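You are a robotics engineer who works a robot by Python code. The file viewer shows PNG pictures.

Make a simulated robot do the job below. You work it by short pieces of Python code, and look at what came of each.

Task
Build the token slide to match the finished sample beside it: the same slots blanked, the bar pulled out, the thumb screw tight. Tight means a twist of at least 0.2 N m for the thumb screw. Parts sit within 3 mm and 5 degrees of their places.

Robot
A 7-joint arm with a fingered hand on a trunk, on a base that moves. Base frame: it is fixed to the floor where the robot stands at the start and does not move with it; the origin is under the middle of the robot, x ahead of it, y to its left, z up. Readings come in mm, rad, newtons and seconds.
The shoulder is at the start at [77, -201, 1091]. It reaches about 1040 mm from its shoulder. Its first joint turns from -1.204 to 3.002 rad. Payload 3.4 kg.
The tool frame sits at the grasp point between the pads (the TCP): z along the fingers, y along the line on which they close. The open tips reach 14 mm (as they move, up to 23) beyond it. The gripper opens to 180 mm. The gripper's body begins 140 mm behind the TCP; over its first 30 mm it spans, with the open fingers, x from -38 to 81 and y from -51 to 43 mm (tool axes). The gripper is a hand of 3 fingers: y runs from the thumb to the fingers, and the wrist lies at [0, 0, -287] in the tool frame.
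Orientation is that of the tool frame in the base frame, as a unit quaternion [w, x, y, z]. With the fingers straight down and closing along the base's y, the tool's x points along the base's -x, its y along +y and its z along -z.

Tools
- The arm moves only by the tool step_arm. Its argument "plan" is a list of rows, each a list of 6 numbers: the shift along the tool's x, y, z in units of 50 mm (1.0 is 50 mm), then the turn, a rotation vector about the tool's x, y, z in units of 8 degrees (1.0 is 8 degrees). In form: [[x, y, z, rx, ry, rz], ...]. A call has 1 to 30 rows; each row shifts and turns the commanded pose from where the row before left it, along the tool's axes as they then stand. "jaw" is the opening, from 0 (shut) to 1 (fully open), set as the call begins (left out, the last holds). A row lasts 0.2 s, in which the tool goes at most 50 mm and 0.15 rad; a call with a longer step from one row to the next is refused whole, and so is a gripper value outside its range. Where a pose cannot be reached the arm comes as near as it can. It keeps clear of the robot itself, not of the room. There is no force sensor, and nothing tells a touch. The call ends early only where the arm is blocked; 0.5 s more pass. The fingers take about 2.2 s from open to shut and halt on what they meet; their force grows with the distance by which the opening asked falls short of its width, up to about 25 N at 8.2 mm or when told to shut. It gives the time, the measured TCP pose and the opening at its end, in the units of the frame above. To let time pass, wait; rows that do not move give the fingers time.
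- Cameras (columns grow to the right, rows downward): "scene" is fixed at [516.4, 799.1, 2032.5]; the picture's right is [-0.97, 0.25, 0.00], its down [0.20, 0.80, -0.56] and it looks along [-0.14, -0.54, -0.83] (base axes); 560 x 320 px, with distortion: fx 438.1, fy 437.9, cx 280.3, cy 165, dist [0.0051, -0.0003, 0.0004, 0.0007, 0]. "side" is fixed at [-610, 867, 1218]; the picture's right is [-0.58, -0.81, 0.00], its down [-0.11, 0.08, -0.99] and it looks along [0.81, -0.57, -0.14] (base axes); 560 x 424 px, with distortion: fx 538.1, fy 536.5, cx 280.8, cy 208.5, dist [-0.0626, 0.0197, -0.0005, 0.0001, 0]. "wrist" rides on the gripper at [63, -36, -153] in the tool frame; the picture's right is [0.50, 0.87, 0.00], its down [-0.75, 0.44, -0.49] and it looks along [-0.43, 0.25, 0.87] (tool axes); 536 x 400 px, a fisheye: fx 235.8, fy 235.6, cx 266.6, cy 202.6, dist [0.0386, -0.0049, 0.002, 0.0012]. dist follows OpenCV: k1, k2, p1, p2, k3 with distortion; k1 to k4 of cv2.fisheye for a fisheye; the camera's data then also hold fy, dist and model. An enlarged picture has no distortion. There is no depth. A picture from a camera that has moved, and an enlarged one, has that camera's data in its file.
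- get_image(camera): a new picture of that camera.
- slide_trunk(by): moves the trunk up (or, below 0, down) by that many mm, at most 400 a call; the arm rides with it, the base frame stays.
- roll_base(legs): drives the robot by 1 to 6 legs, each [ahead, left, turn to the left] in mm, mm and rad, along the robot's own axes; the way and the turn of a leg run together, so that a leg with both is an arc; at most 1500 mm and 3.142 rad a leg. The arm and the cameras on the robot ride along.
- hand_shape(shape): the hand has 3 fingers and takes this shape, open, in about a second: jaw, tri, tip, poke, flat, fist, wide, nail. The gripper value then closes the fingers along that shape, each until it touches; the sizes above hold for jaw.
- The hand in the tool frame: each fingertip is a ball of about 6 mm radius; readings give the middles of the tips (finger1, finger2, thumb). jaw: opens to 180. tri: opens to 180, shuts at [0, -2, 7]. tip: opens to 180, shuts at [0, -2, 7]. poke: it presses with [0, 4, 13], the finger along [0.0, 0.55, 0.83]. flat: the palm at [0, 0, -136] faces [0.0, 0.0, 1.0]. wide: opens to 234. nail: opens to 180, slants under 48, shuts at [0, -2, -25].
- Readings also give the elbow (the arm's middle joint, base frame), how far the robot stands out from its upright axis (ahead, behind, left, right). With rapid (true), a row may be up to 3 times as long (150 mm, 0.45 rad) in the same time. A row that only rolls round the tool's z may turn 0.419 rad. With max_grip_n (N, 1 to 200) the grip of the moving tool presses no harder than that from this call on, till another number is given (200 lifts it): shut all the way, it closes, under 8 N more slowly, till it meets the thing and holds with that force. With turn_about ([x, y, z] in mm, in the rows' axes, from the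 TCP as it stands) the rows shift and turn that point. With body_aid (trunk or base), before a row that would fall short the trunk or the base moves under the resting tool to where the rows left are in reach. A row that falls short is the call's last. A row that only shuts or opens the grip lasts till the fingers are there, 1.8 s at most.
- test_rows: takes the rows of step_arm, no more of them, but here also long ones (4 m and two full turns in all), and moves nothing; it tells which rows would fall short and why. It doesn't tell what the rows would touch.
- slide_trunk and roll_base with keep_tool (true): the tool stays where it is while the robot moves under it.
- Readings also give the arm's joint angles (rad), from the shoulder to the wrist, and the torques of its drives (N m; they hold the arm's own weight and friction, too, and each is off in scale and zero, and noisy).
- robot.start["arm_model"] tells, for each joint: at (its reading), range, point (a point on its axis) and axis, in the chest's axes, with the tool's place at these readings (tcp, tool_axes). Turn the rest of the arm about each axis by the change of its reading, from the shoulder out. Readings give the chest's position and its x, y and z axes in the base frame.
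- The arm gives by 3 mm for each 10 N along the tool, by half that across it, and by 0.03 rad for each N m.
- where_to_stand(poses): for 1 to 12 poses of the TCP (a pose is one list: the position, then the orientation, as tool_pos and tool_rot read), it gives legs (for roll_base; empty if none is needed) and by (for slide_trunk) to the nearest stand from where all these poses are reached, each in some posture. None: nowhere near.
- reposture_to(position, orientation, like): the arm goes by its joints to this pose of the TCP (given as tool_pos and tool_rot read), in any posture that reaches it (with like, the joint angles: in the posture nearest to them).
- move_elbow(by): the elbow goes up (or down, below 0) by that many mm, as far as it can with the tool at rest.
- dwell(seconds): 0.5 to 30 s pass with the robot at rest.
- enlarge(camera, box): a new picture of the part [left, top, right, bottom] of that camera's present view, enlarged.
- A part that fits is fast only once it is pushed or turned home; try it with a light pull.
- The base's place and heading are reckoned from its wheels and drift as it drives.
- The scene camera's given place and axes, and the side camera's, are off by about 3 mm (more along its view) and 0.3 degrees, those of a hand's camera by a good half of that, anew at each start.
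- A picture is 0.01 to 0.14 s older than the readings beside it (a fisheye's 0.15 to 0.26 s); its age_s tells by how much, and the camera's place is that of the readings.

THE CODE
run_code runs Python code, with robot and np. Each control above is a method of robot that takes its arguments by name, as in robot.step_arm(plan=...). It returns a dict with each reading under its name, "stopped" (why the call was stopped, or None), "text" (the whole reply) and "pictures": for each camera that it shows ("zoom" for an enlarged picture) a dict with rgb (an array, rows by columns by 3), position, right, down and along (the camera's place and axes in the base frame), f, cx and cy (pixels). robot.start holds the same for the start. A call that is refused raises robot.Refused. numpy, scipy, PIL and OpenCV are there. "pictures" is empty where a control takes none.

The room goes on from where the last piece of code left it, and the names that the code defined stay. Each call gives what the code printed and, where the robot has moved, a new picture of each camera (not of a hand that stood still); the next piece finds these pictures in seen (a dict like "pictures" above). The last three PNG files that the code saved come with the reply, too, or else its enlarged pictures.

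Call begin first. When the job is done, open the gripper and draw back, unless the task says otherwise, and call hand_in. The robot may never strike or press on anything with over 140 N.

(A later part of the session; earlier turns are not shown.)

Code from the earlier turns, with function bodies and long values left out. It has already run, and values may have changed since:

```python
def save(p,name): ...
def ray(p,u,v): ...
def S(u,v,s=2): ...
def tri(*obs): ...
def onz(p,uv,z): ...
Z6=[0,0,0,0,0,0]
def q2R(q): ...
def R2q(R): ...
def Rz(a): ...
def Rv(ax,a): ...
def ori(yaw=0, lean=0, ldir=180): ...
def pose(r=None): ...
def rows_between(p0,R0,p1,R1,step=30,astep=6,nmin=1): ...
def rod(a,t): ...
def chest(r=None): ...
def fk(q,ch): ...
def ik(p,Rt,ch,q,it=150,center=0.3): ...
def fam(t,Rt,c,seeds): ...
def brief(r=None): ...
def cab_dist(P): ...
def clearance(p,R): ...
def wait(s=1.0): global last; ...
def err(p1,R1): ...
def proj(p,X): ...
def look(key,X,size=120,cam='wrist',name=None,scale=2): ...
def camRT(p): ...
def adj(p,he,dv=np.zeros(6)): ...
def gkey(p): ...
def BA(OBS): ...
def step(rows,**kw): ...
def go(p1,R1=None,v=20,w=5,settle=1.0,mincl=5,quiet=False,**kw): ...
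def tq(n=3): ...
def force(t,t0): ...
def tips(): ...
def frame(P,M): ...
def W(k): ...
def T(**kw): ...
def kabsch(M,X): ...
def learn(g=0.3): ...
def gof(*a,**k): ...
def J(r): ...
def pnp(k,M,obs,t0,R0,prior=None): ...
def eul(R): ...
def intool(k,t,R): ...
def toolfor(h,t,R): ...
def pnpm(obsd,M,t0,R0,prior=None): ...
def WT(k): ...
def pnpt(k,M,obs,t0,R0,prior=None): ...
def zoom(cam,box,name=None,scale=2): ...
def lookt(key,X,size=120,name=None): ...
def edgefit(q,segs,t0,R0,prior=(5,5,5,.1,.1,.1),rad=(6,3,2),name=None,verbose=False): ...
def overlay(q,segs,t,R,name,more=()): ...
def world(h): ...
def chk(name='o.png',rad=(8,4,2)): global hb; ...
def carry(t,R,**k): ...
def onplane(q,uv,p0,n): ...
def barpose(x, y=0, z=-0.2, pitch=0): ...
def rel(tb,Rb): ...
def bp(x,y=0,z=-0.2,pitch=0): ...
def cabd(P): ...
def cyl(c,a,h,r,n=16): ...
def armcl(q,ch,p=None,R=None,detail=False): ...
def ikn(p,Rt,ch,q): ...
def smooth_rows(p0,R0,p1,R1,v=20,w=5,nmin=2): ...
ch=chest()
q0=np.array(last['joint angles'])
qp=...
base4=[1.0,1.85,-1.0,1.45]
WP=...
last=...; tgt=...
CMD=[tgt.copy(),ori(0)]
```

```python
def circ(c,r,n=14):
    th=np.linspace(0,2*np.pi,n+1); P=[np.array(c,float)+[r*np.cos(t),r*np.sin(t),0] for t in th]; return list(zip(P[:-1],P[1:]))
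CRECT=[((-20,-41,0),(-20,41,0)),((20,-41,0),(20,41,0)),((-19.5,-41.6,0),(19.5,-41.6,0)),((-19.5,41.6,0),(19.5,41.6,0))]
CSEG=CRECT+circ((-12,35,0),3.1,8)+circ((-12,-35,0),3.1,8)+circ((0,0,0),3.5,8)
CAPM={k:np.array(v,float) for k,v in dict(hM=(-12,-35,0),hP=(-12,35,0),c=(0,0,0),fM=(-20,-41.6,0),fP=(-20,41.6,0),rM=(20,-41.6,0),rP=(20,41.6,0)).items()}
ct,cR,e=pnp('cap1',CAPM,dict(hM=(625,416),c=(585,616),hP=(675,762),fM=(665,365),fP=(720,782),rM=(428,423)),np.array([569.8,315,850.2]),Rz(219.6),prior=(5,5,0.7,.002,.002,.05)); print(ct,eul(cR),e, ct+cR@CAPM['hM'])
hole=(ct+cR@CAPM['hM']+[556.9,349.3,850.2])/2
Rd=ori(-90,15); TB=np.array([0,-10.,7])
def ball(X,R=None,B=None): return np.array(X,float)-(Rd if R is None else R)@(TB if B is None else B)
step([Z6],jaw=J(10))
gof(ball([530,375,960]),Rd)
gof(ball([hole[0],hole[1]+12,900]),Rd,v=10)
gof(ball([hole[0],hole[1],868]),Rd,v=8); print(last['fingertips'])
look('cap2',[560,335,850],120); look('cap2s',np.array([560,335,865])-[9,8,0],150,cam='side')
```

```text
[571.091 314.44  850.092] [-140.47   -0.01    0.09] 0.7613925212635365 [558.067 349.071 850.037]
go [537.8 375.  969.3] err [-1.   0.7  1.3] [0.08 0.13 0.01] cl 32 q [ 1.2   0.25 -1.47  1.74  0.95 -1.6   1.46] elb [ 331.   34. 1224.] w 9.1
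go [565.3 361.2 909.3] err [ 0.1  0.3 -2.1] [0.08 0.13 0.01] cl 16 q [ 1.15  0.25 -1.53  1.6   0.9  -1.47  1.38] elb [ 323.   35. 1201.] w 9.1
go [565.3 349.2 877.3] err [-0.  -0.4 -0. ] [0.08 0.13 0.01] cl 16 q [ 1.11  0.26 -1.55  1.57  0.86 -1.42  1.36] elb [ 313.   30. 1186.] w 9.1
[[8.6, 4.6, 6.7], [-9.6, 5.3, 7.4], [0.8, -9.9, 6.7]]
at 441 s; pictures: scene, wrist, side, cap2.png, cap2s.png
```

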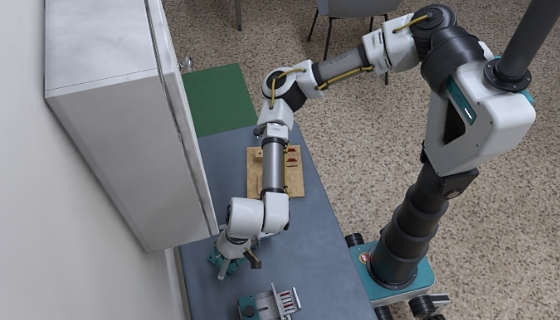

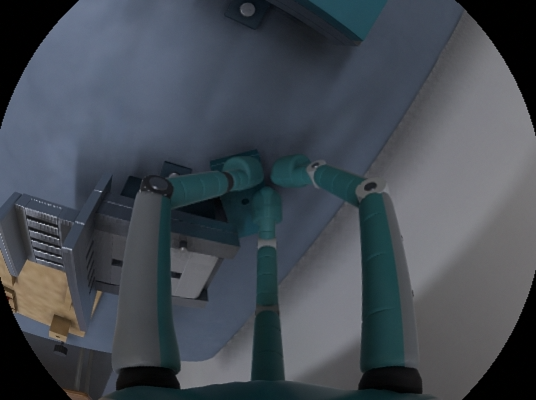

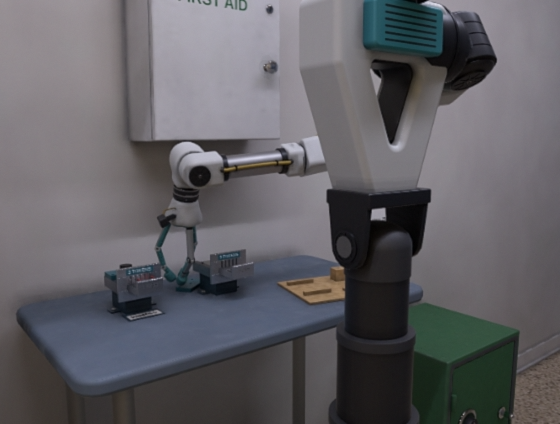

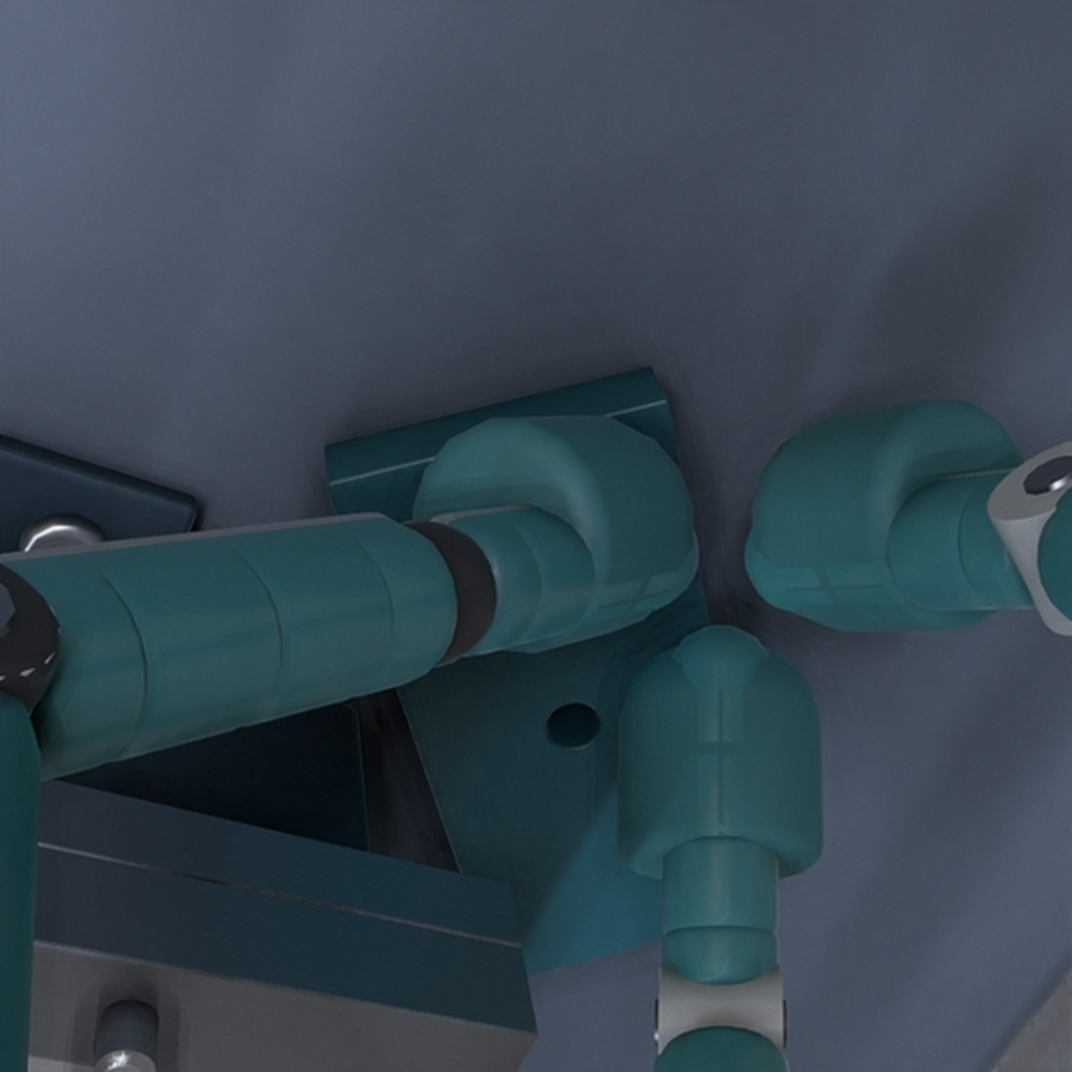

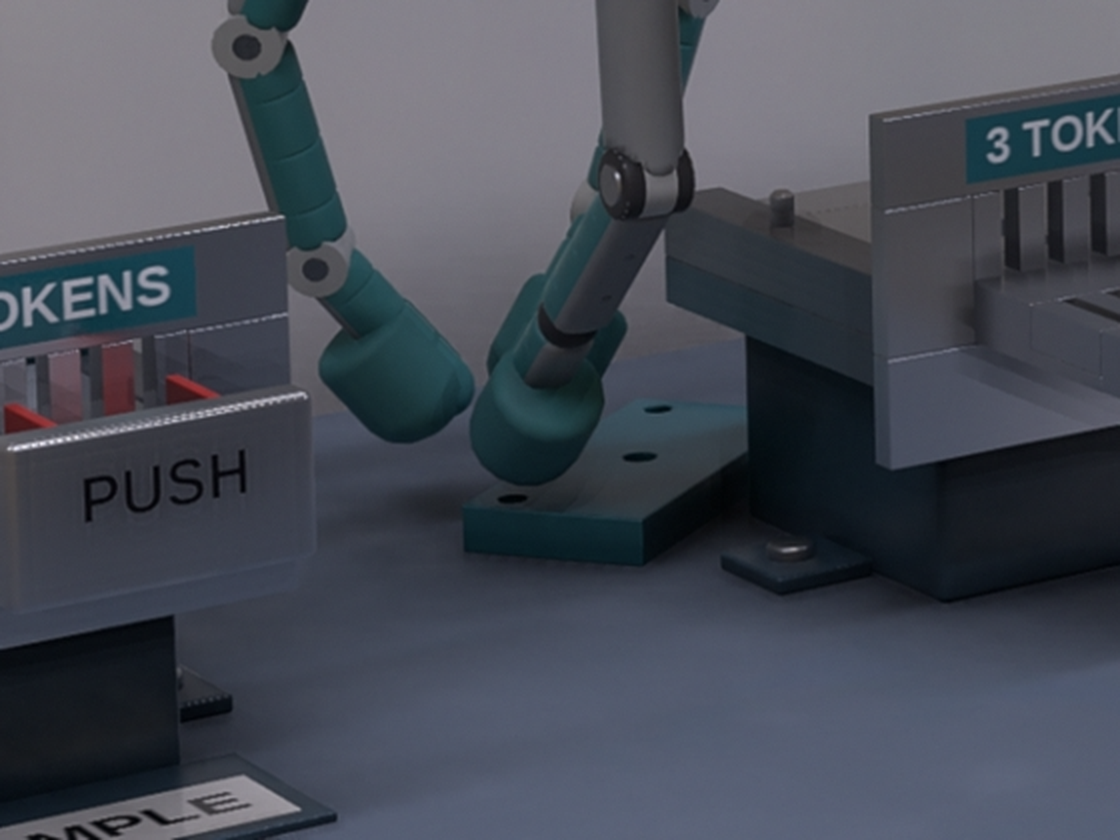

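```python
t0=tq()
for z in np.arange(866,851,-1.5):
    go(ball([hole[0],hole[1],z]),Rd,v=3,settle=0,quiet=True); F=force(tq(2),t0); p,R=pose()
    print(z,(p+R@TB).round(1),F.round(1),last['fingertips'][2])
    if F[2]>3.5: break
zc=z
look('cap2',[560,335,850],120); look('cap2s',np.array([560,335,865])-[9,8,0],150,cam='side')
```

```text
866.0 [558.2 349.8 866.3] [-0.1 -0.1  0.3] [0.8, -9.9, 6.7]
864.5 [556.7 349.3 864.7] [ 0.1  0.1 -0.1] [0.8, -9.9, 6.7]
863.0 [558.3 349.4 862.4] [ 0.2  0.  -0.2] [0.8, -9.9, 6.7]
861.5 [557.2 350.1 861.2] [ 0.1 -0.1 -0. ] [0.8, -9.9, 6.7]
860.0 [558.2 349.2 860.5] [ 0.1 -0.1 -0.3] [0.8, -9.9, 6.7]
858.5 [558.3 349.3 859.5] [ 0.1 -0.  -0.1] [0.8, -9.9, 6.7]
857.0 [557.1 350.1 857.8] [-0.2 -0.3  1. ] [0.2, -9.7, 8.0]
855.5 [556.5 349.6 857.5] [0.9 0.5 2.5] [-0.2, -9.9, 6.5]
854.0 [558.2 348.3 858.2] [0.3 0.4 6.3] [-0.2, -9.9, 6.5]
at 459 s; pictures: scene, wrist, side, cap2.png, cap2s.png
```

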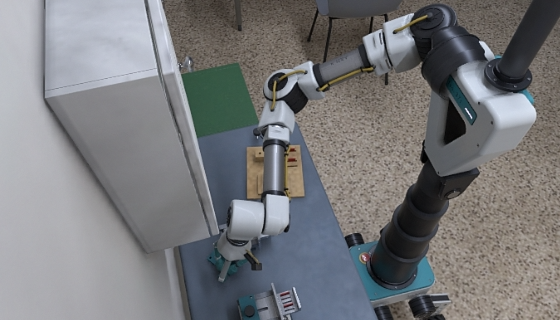

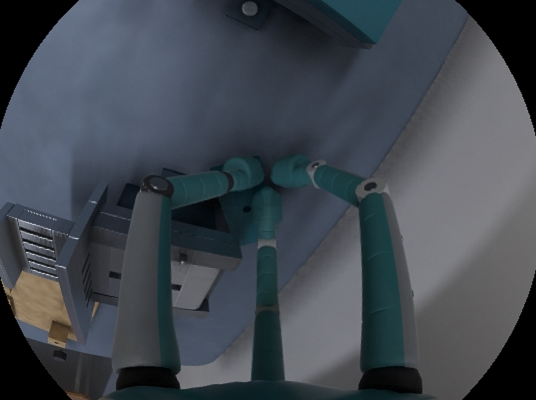

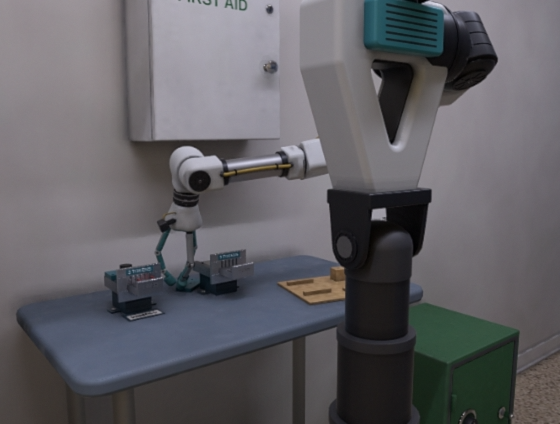

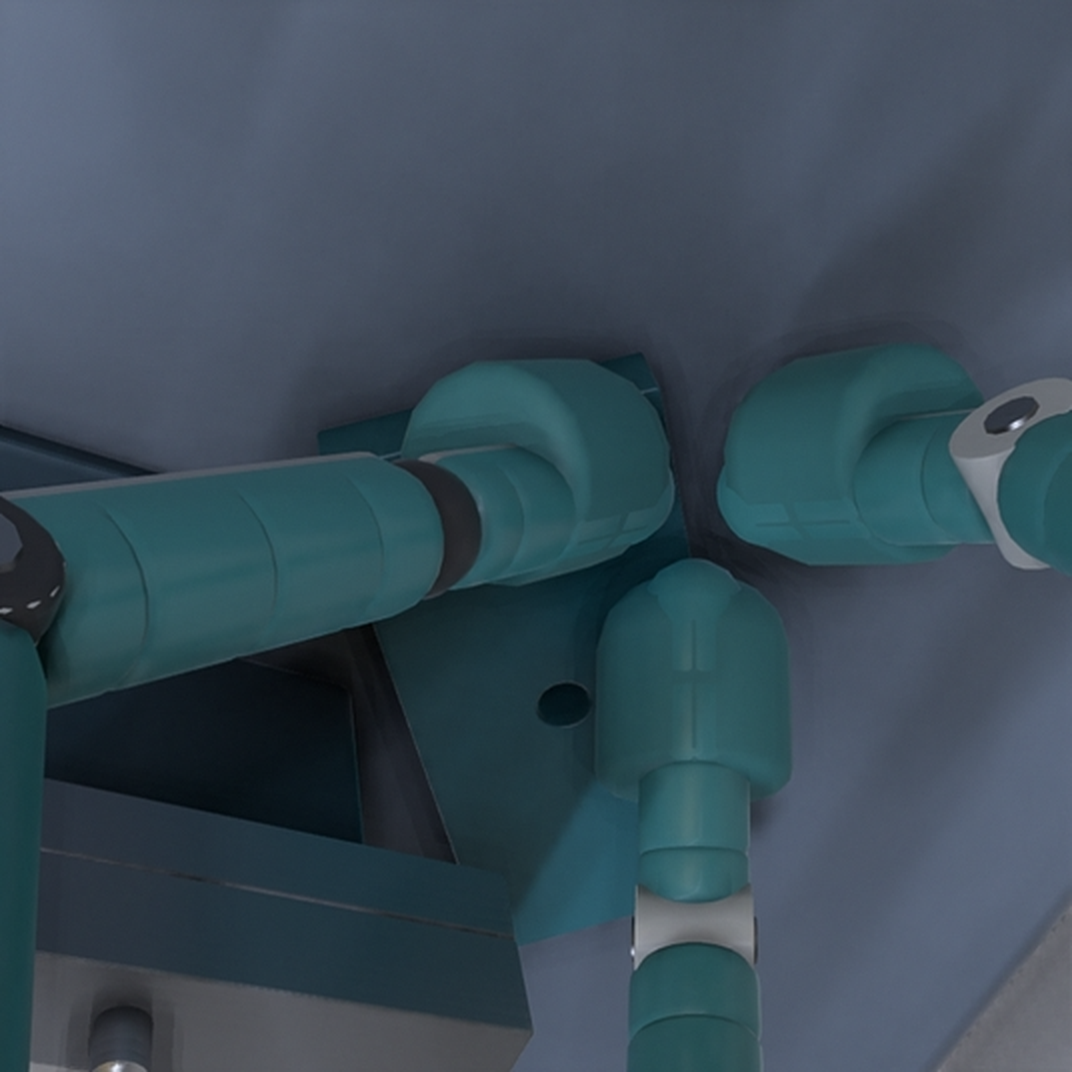

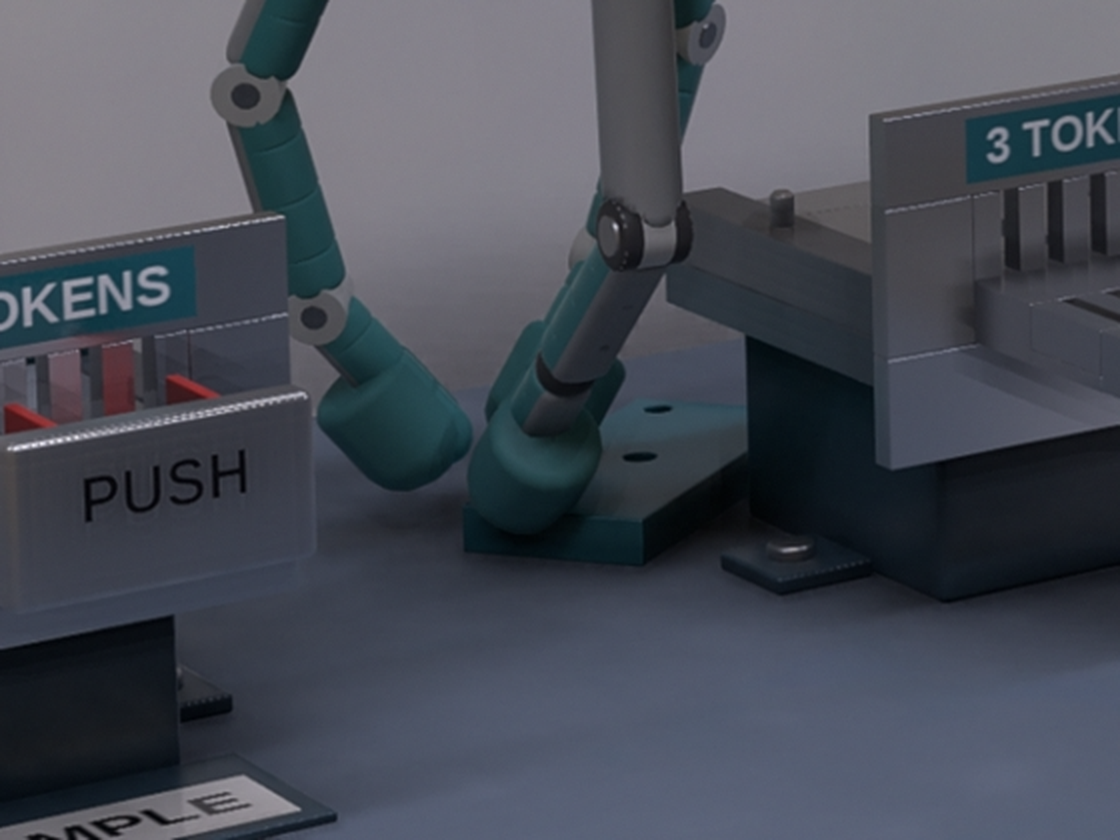

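```python
go(ball([hole[0],hole[1],855]),Rd,v=3,settle=0,quiet=True)
go(ball([545,372,855]),Rd,v=5,settle=0); print(force(tq(2),t0))
go(ball([520,377.5,855]),Rd,v=5,settle=0); print(force(tq(2),t0))
look('cap2',[530,360,850],170); look('cap2s',np.array([530,360,865])-[9,8,0],200,cam='side'); look('cap2c',np.array([500,370,865])-[9,8,0],300,cam='scene')
```

```text
go [552.8 372.  864.3] err [ 0.1 -0.5  3.1] [ 0.18  0.05 -0.14] cl 31 q [ 1.09  0.22 -1.57  1.55  0.84 -1.42  1.4 ] elb [ 314.   45. 1181.] w 7.6
[ 0.724 -1.166  3.159]
go [527.8 377.5 864.3] err [ 0.8 -0.1  1.3] [ 0.18  0.05 -0.14] cl 43 q [ 1.07  0.22 -1.57  1.63  0.81 -1.45  1.46] elb [ 308.   42. 1171.] w 8.9
[ 2.444 -0.692  4.057]
at 465 s; pictures: scene, wrist, side, cap2.png, cap2s.png, cap2c.png
```

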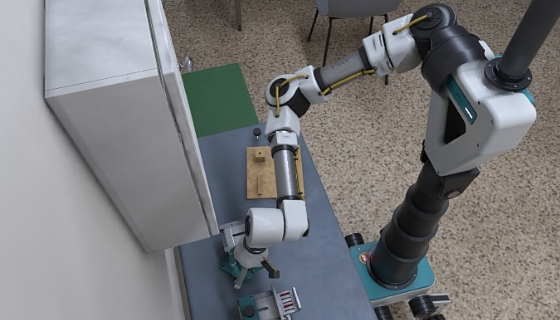

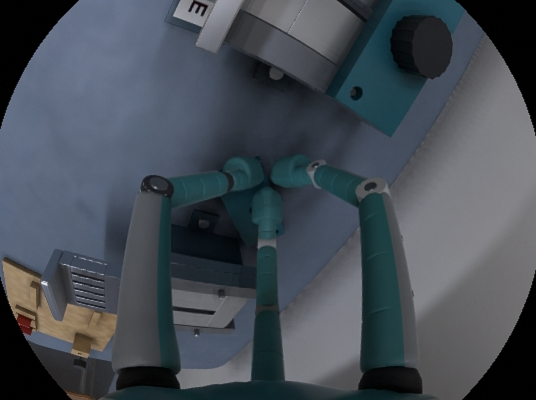

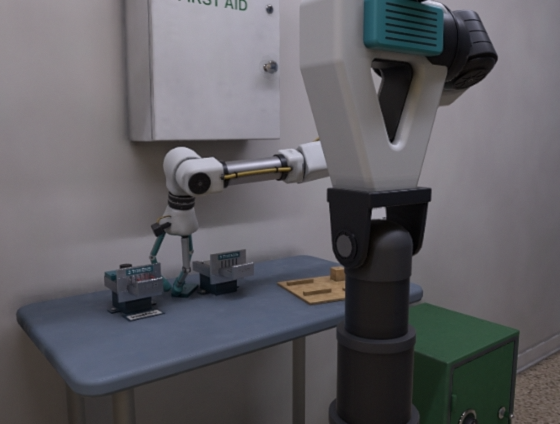

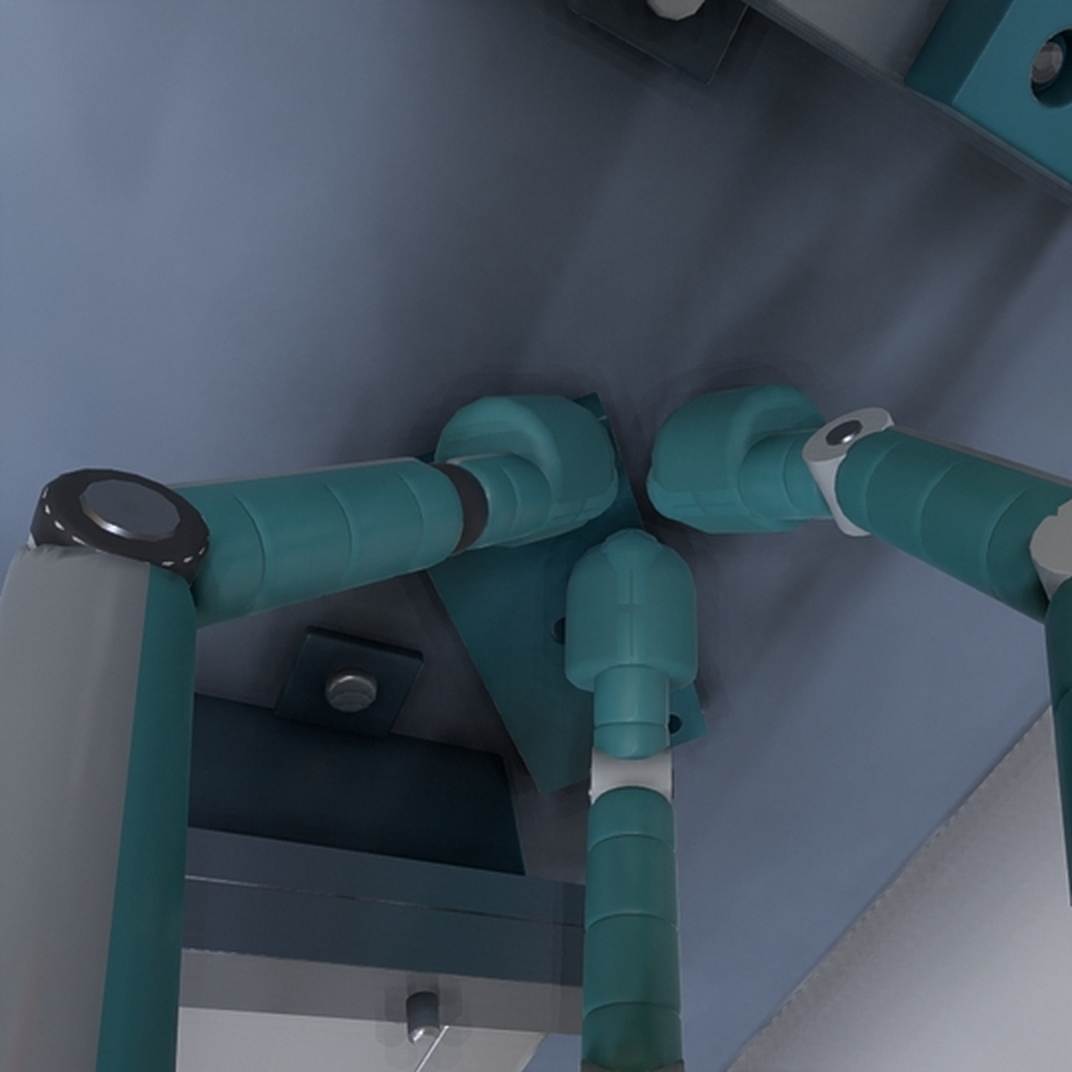

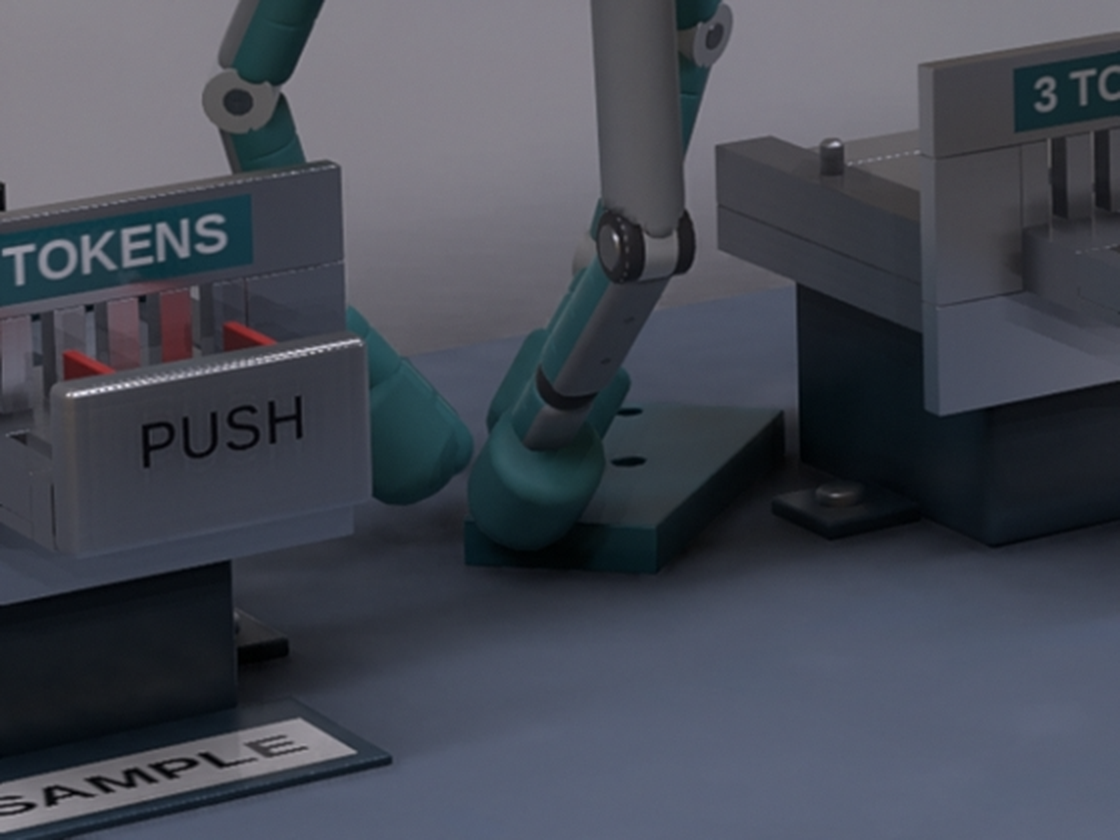

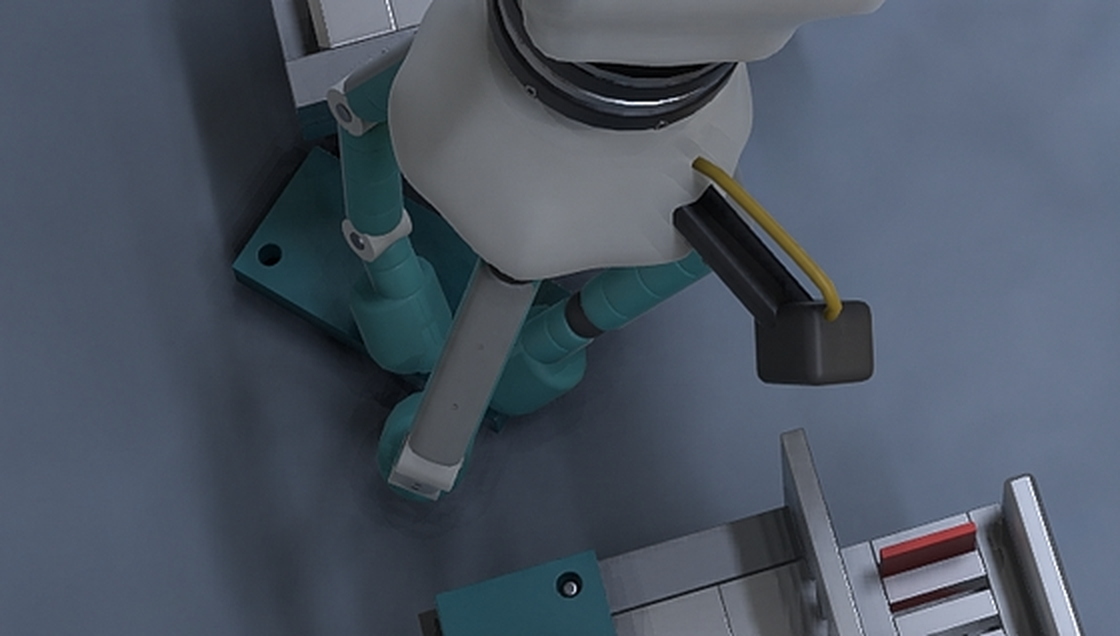

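```python
for X in [(503,388),(475,384),(455,377.5),(420,377.5)]:
    go(ball([X[0],X[1],855]),Rd,v=6,settle=0,quiet=True); t0n=force(tq(1),t0); print(X,t0n,err(*CMD)[0])
look('cap2',[450,370,850],170); look('cap2s',np.array([450,370,865])-[9,8,0],200,cam='side')
```

```text
(503, 388) [ 1.666 -0.566  4.72 ] [1.  0.6 2.4]
(475, 384) [ 2.174 -0.235  5.052] [0.1 1.3 3.6]
(455, 377.5) [ 0.765 -0.076  0.142] [-0.8  0.   0.2]
(420, 377.5) [ 1.187 -0.151 -0.069] [-0.1  0.6  0.2]
at 475 s; pictures: scene, wrist, side, cap2.png, cap2s.png
```

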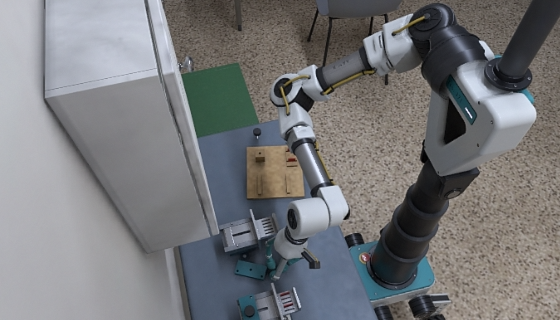

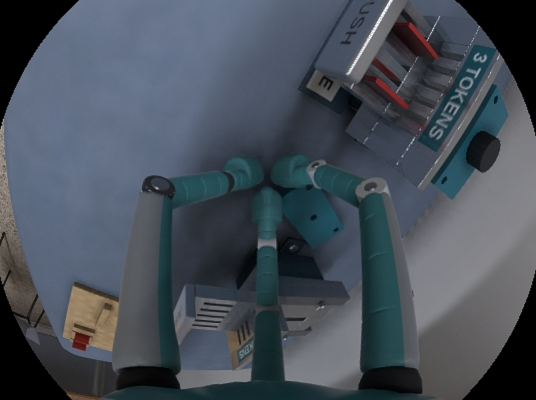

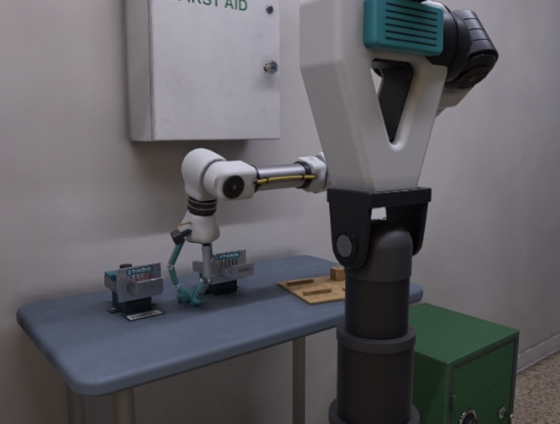

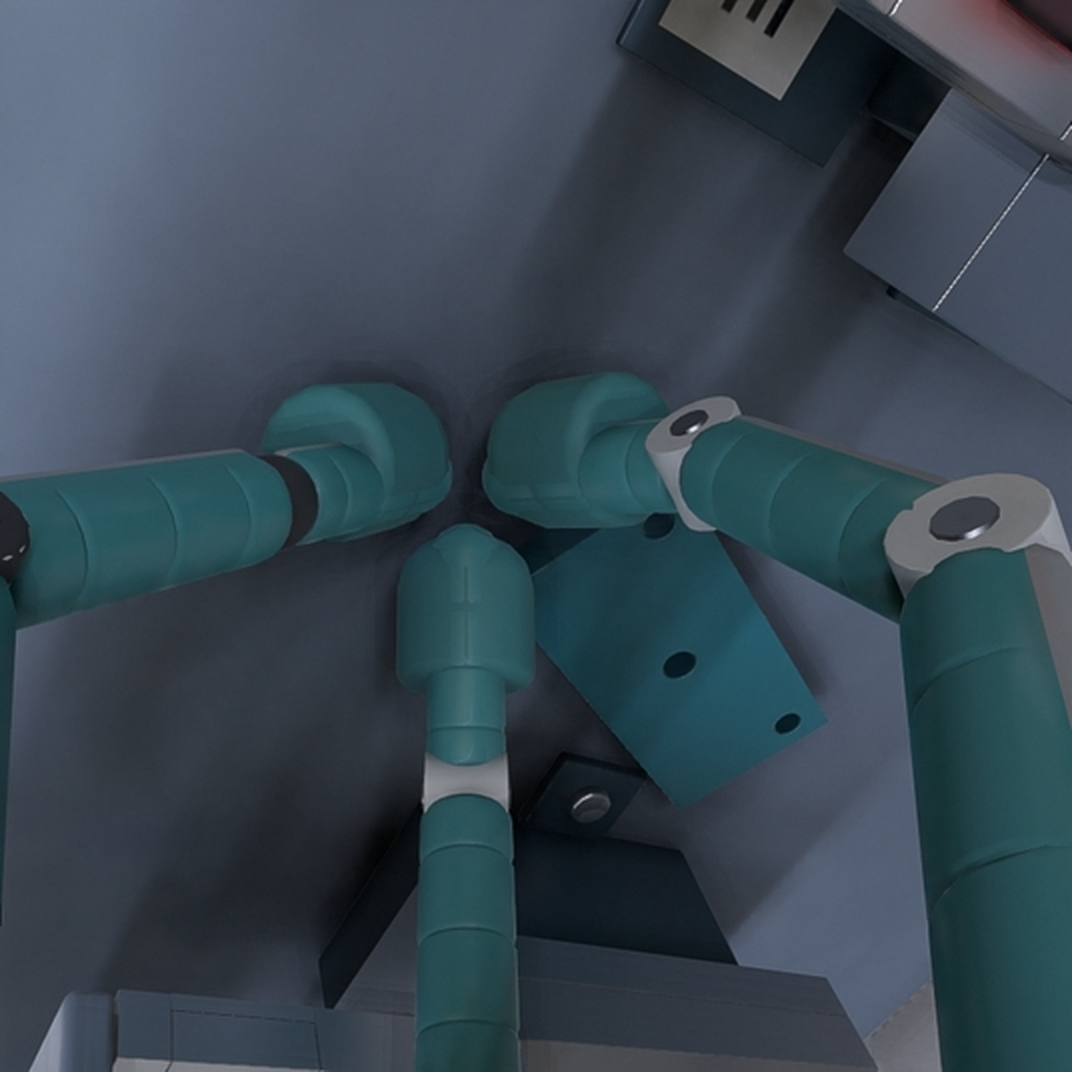

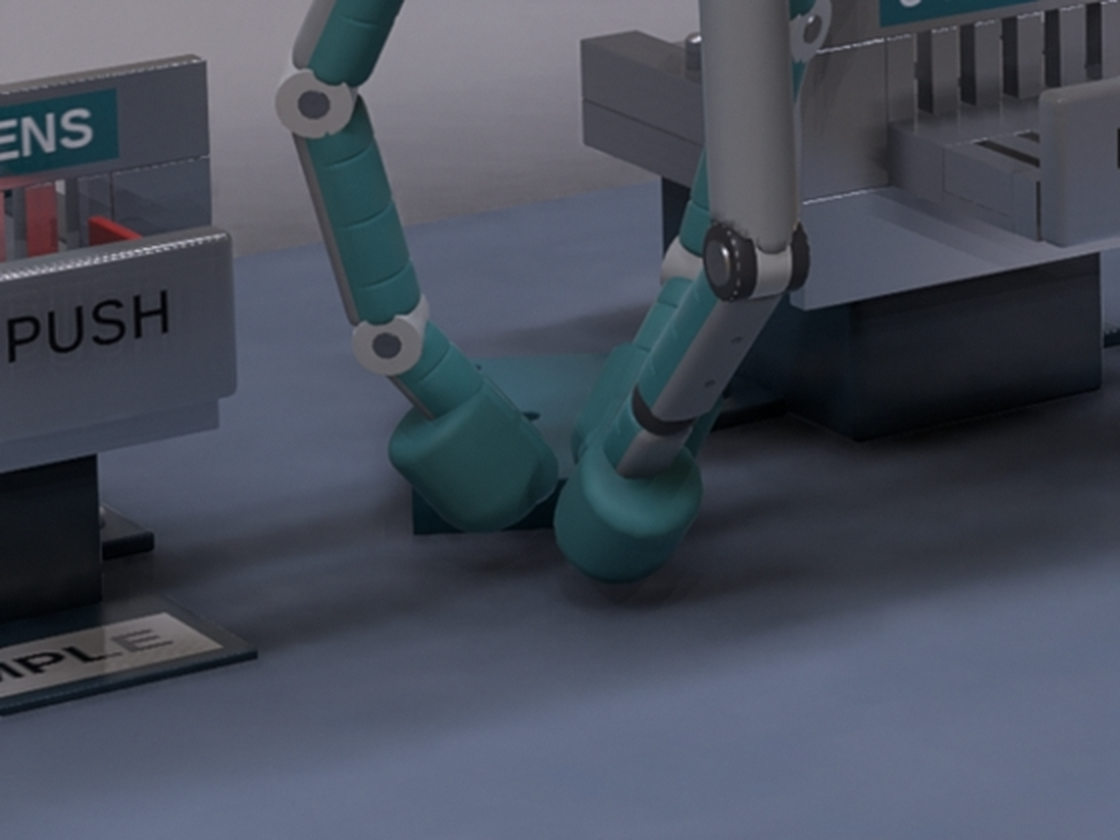

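```python
ct,cR,e=pnp('cap2',CAPM,dict(hM=(658,525),c=(680,664),hP=(788,723),fP=(827,719),rP=(678,808)),np.array([495,360,850.2]),Rz(240),prior=(25,25,0.7,.002,.002,.5)); print(ct,eul(cR),e, {k:(ct+cR@v).round() for k,v in CAPM.items()})
go(ball([420,377.5,868]),Rd,v=6,settle=0,quiet=True)
pt=ct+cR@[-8,-20,0]; print(pt)
```

```text
[497.058 358.849 849.327] [-116.45    0.01   -0.05] 0.3419259499246505 {'hM': array([471., 385., 849.]), 'hP': array([534., 354., 849.]), 'c': array([497., 359., 849.]), 'fM': array([469., 395., 849.]), 'fP': array([543., 358., 849.]), 'rM': array([451., 359., 849.]), 'rP': array([525., 322., 849.])}
[482.714 374.919 849.347]
at 477 s; pictures: scene, wrist, side
```

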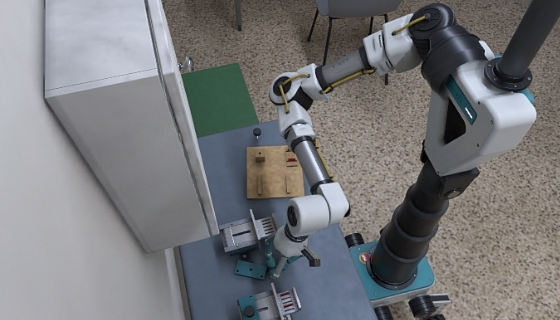

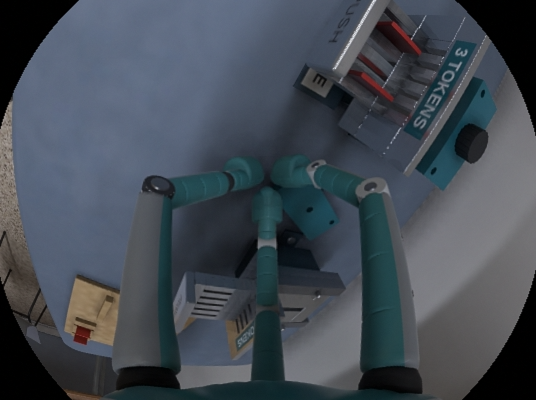

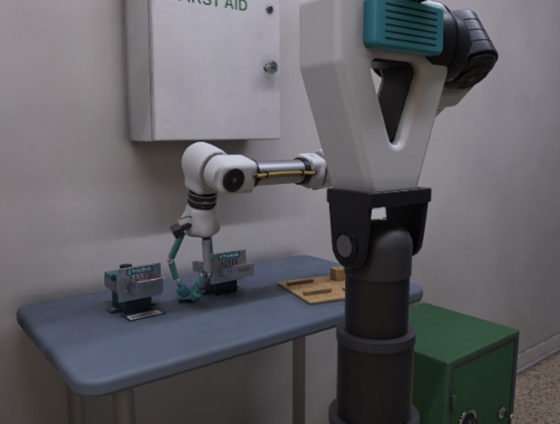

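```python
go(ball([493,377.5,868]),Rd,v=8,settle=0,quiet=True)
go(ball([493,367,862]),Rd,v=5,settle=0.5,quiet=True); t0=tq()
go(ball([493,367,855]),Rd,v=3,settle=0,quiet=True); print(force(tq(2),t0))
for X in [(492,383),(470,381),(450,377.5),(420,377.5),(385,377.5),(355,377.5)]:
    go(ball([X[0],X[1],855]),Rd,v=6,settle=0,quiet=True); F=force(tq(1),t0); print(X,F,err(*CMD)[0])
    if F[2]<1: break
go(CMD[0]+[0,0,25],v=8,settle=0,quiet=True)
gof([340,375,930],ori(-70),jaw=0.5)
look('cap3',[360,372,850],170)
```

```text
[-0.824 -0.603  4.249]
(492, 383) [ 0.793 -1.83   5.147] [-0.9 -0.6  2.4]
(470, 381) [2.365 0.309 4.933] [ 1.1 -0.2  2.6]
(450, 377.5) [ 0.034 -0.145  0.374] [-1.7 -1.   0.6]
go [340. 375. 930.] err [-1.9 -1.   1.2] [-0.2  -0.28 -0.05] cl 131 q [ 1.1   0.31 -1.53  2.11  1.11 -1.71  1.42] elb [ 310.   12. 1183.] w 91.4
at 496 s; pictures: scene, wrist, side, cap3.png
```

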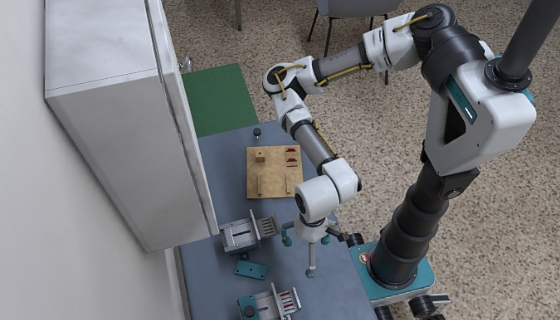

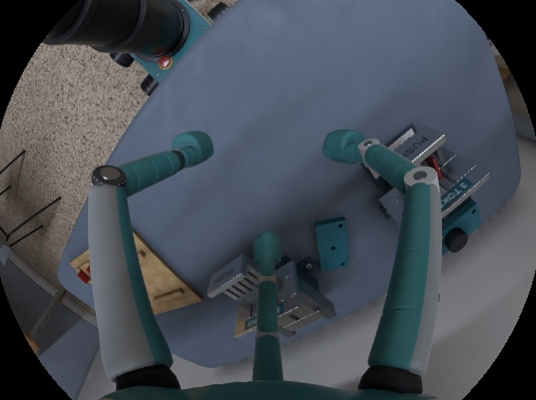

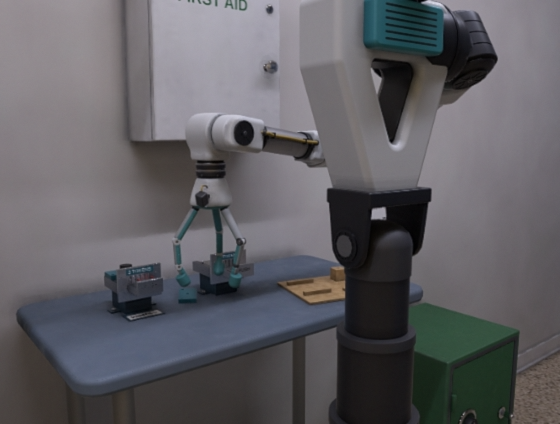

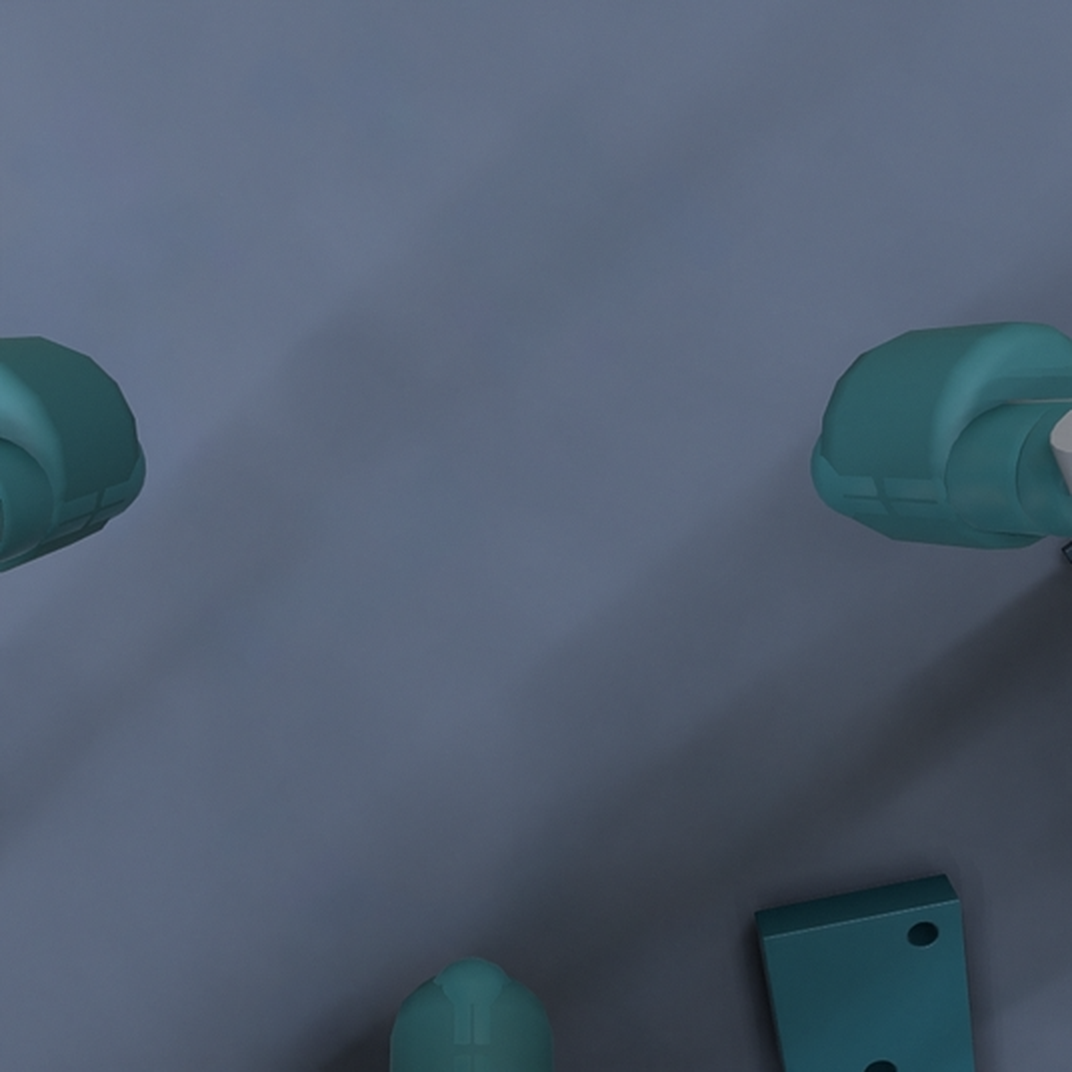

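```python
gof([400,380,975],ori(-70,6))
look('cap3',[490,365,850],170)
f=edgefit(W('cap3'),CSEG,ct,cR,prior=(10,10,0.7,.002,.002,.2),rad=(14,8,4,2),name='o.png'); print(f[0],eul(f[1]),f[2])
```

```text
go [400. 380. 975.] err [-1.1  0.1  0. ] [ 0.12  0.18 -0.02] cl 126 q [ 1.18  0.28 -1.48  2.05  1.12 -1.74  1.36] elb [ 322.   20. 1214.] w 91.4
[497.726 357.566 848.746] [-116.17   -0.22    0.85] (0.08, 0.96)
at 499 s; pictures: scene, wrist, side, cap3.png, o.png
```

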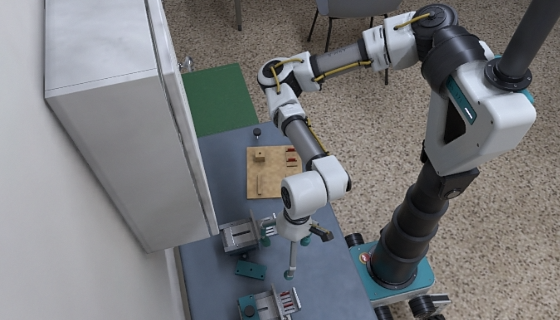

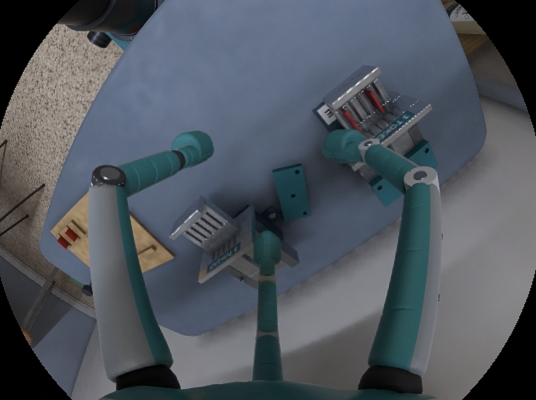

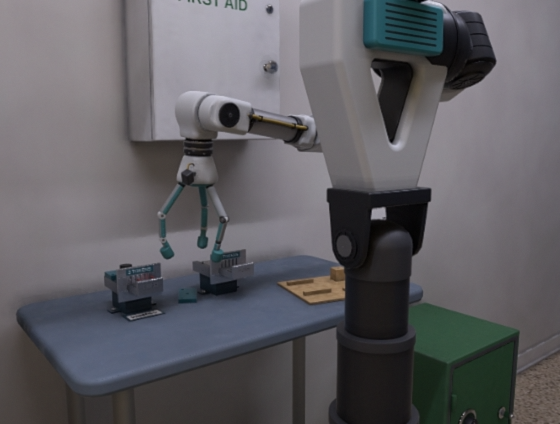

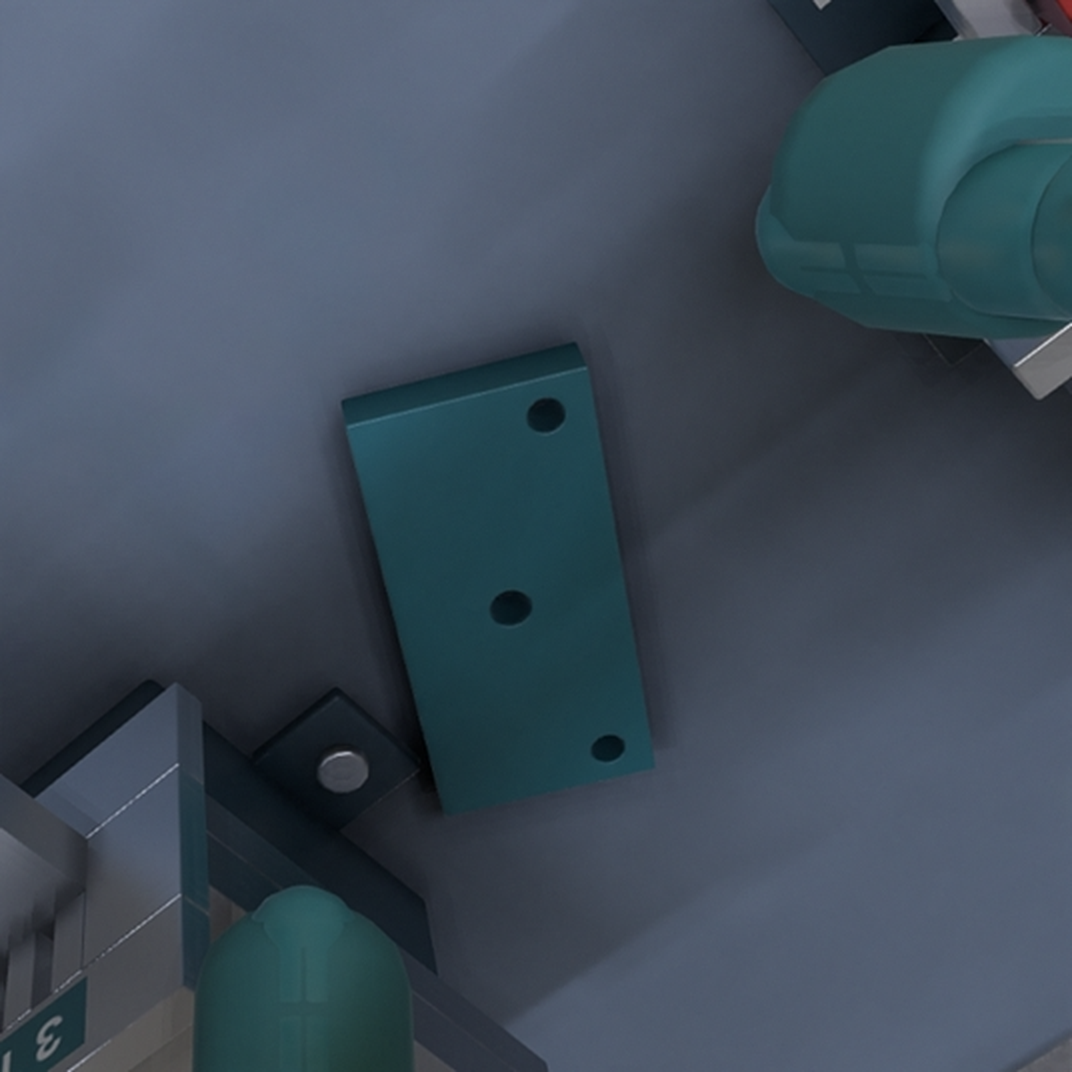

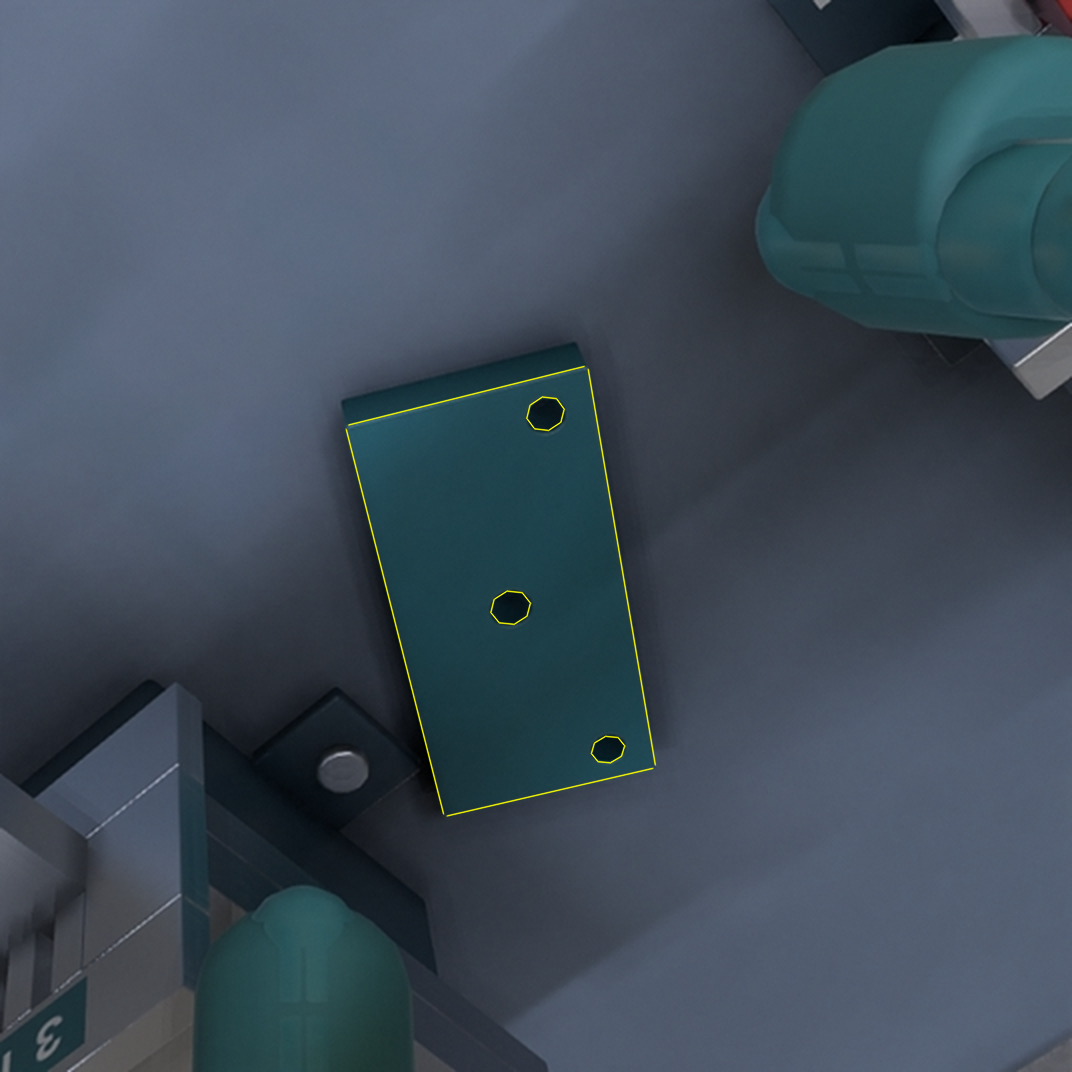

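```python
ct=(ct+f[0])/2; ct[2]=850; cR=Rz(-116.3); hole=ct+cR@CAPM['hM']; print(hole)
step([Z6],jaw=J(10))
gof(ball([420,378,900]),Rd,quiet=True,settle=0)
gof(ball([455,378,870]),Rd,v=10,quiet=True,settle=0)
gof(ball([hole[0],hole[1],864]),Rd,v=6); t0=tq()
go(ball([hole[0],hole[1],854]),Rd,v=3,settle=0); print(force(tq(2),t0))
for X in [(455,381),(435,378),(410,377.5),(385,377.5),(360,377.5),(340,377.5)]:
    go(ball([X[0],X[1],854]),Rd,v=6,settle=0,quiet=True); F=force(last['joint torques'],t0); print(X,F,err(*CMD)[0])
    if F[2]<1: break
go(CMD[0]+[0,0,25],v=8,settle=0,quiet=True)
gof([340,375,930],ori(-70),jaw=0.5)
look('cap3',[380,372,850],200)
```

```text
[471.332 384.473 850.   ]
go [479.2 384.5 873.3] err [ 1.4 -0.4  0.4] [ 0.    0.05 -0.  ] cl 114 q [ 1.05  0.25 -1.6   1.78  0.78 -1.52  1.56] elb [ 302.   34. 1168.] w 8.2
go [479.2 384.5 863.3] err [-0.5 -0.5  3.2] [-0.16  0.05 -0.02] cl 114 q [ 1.04  0.24 -1.6   1.76  0.77 -1.51  1.56] elb [ 300.   36. 1164.] w 8.2
[-0.439 -1.017  5.244]
(455, 381) [2.76  0.426 6.723] [0.6 1.3 2.8]
(435, 378) [3.453 0.7   7.848] [1.1 0.3 3.5]
(410, 377.5) [ 3.572 -0.272  7.898] [2.8 1.1 4.1]
(385, 377.5) [ 0.776 -0.113  0.975] [-0.3 -1.4 -0.2]
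go [340. 375. 930.] err [ 0.1 -2.4  1.3] [ 0.09 -0.07  0.04] cl 160 q [ 1.1   0.31 -1.53  2.11  1.12 -1.7   1.41] elb [ 309.   13. 1184.] w 89.0
at 523 s; pictures: scene, wrist, side, cap3.png
```

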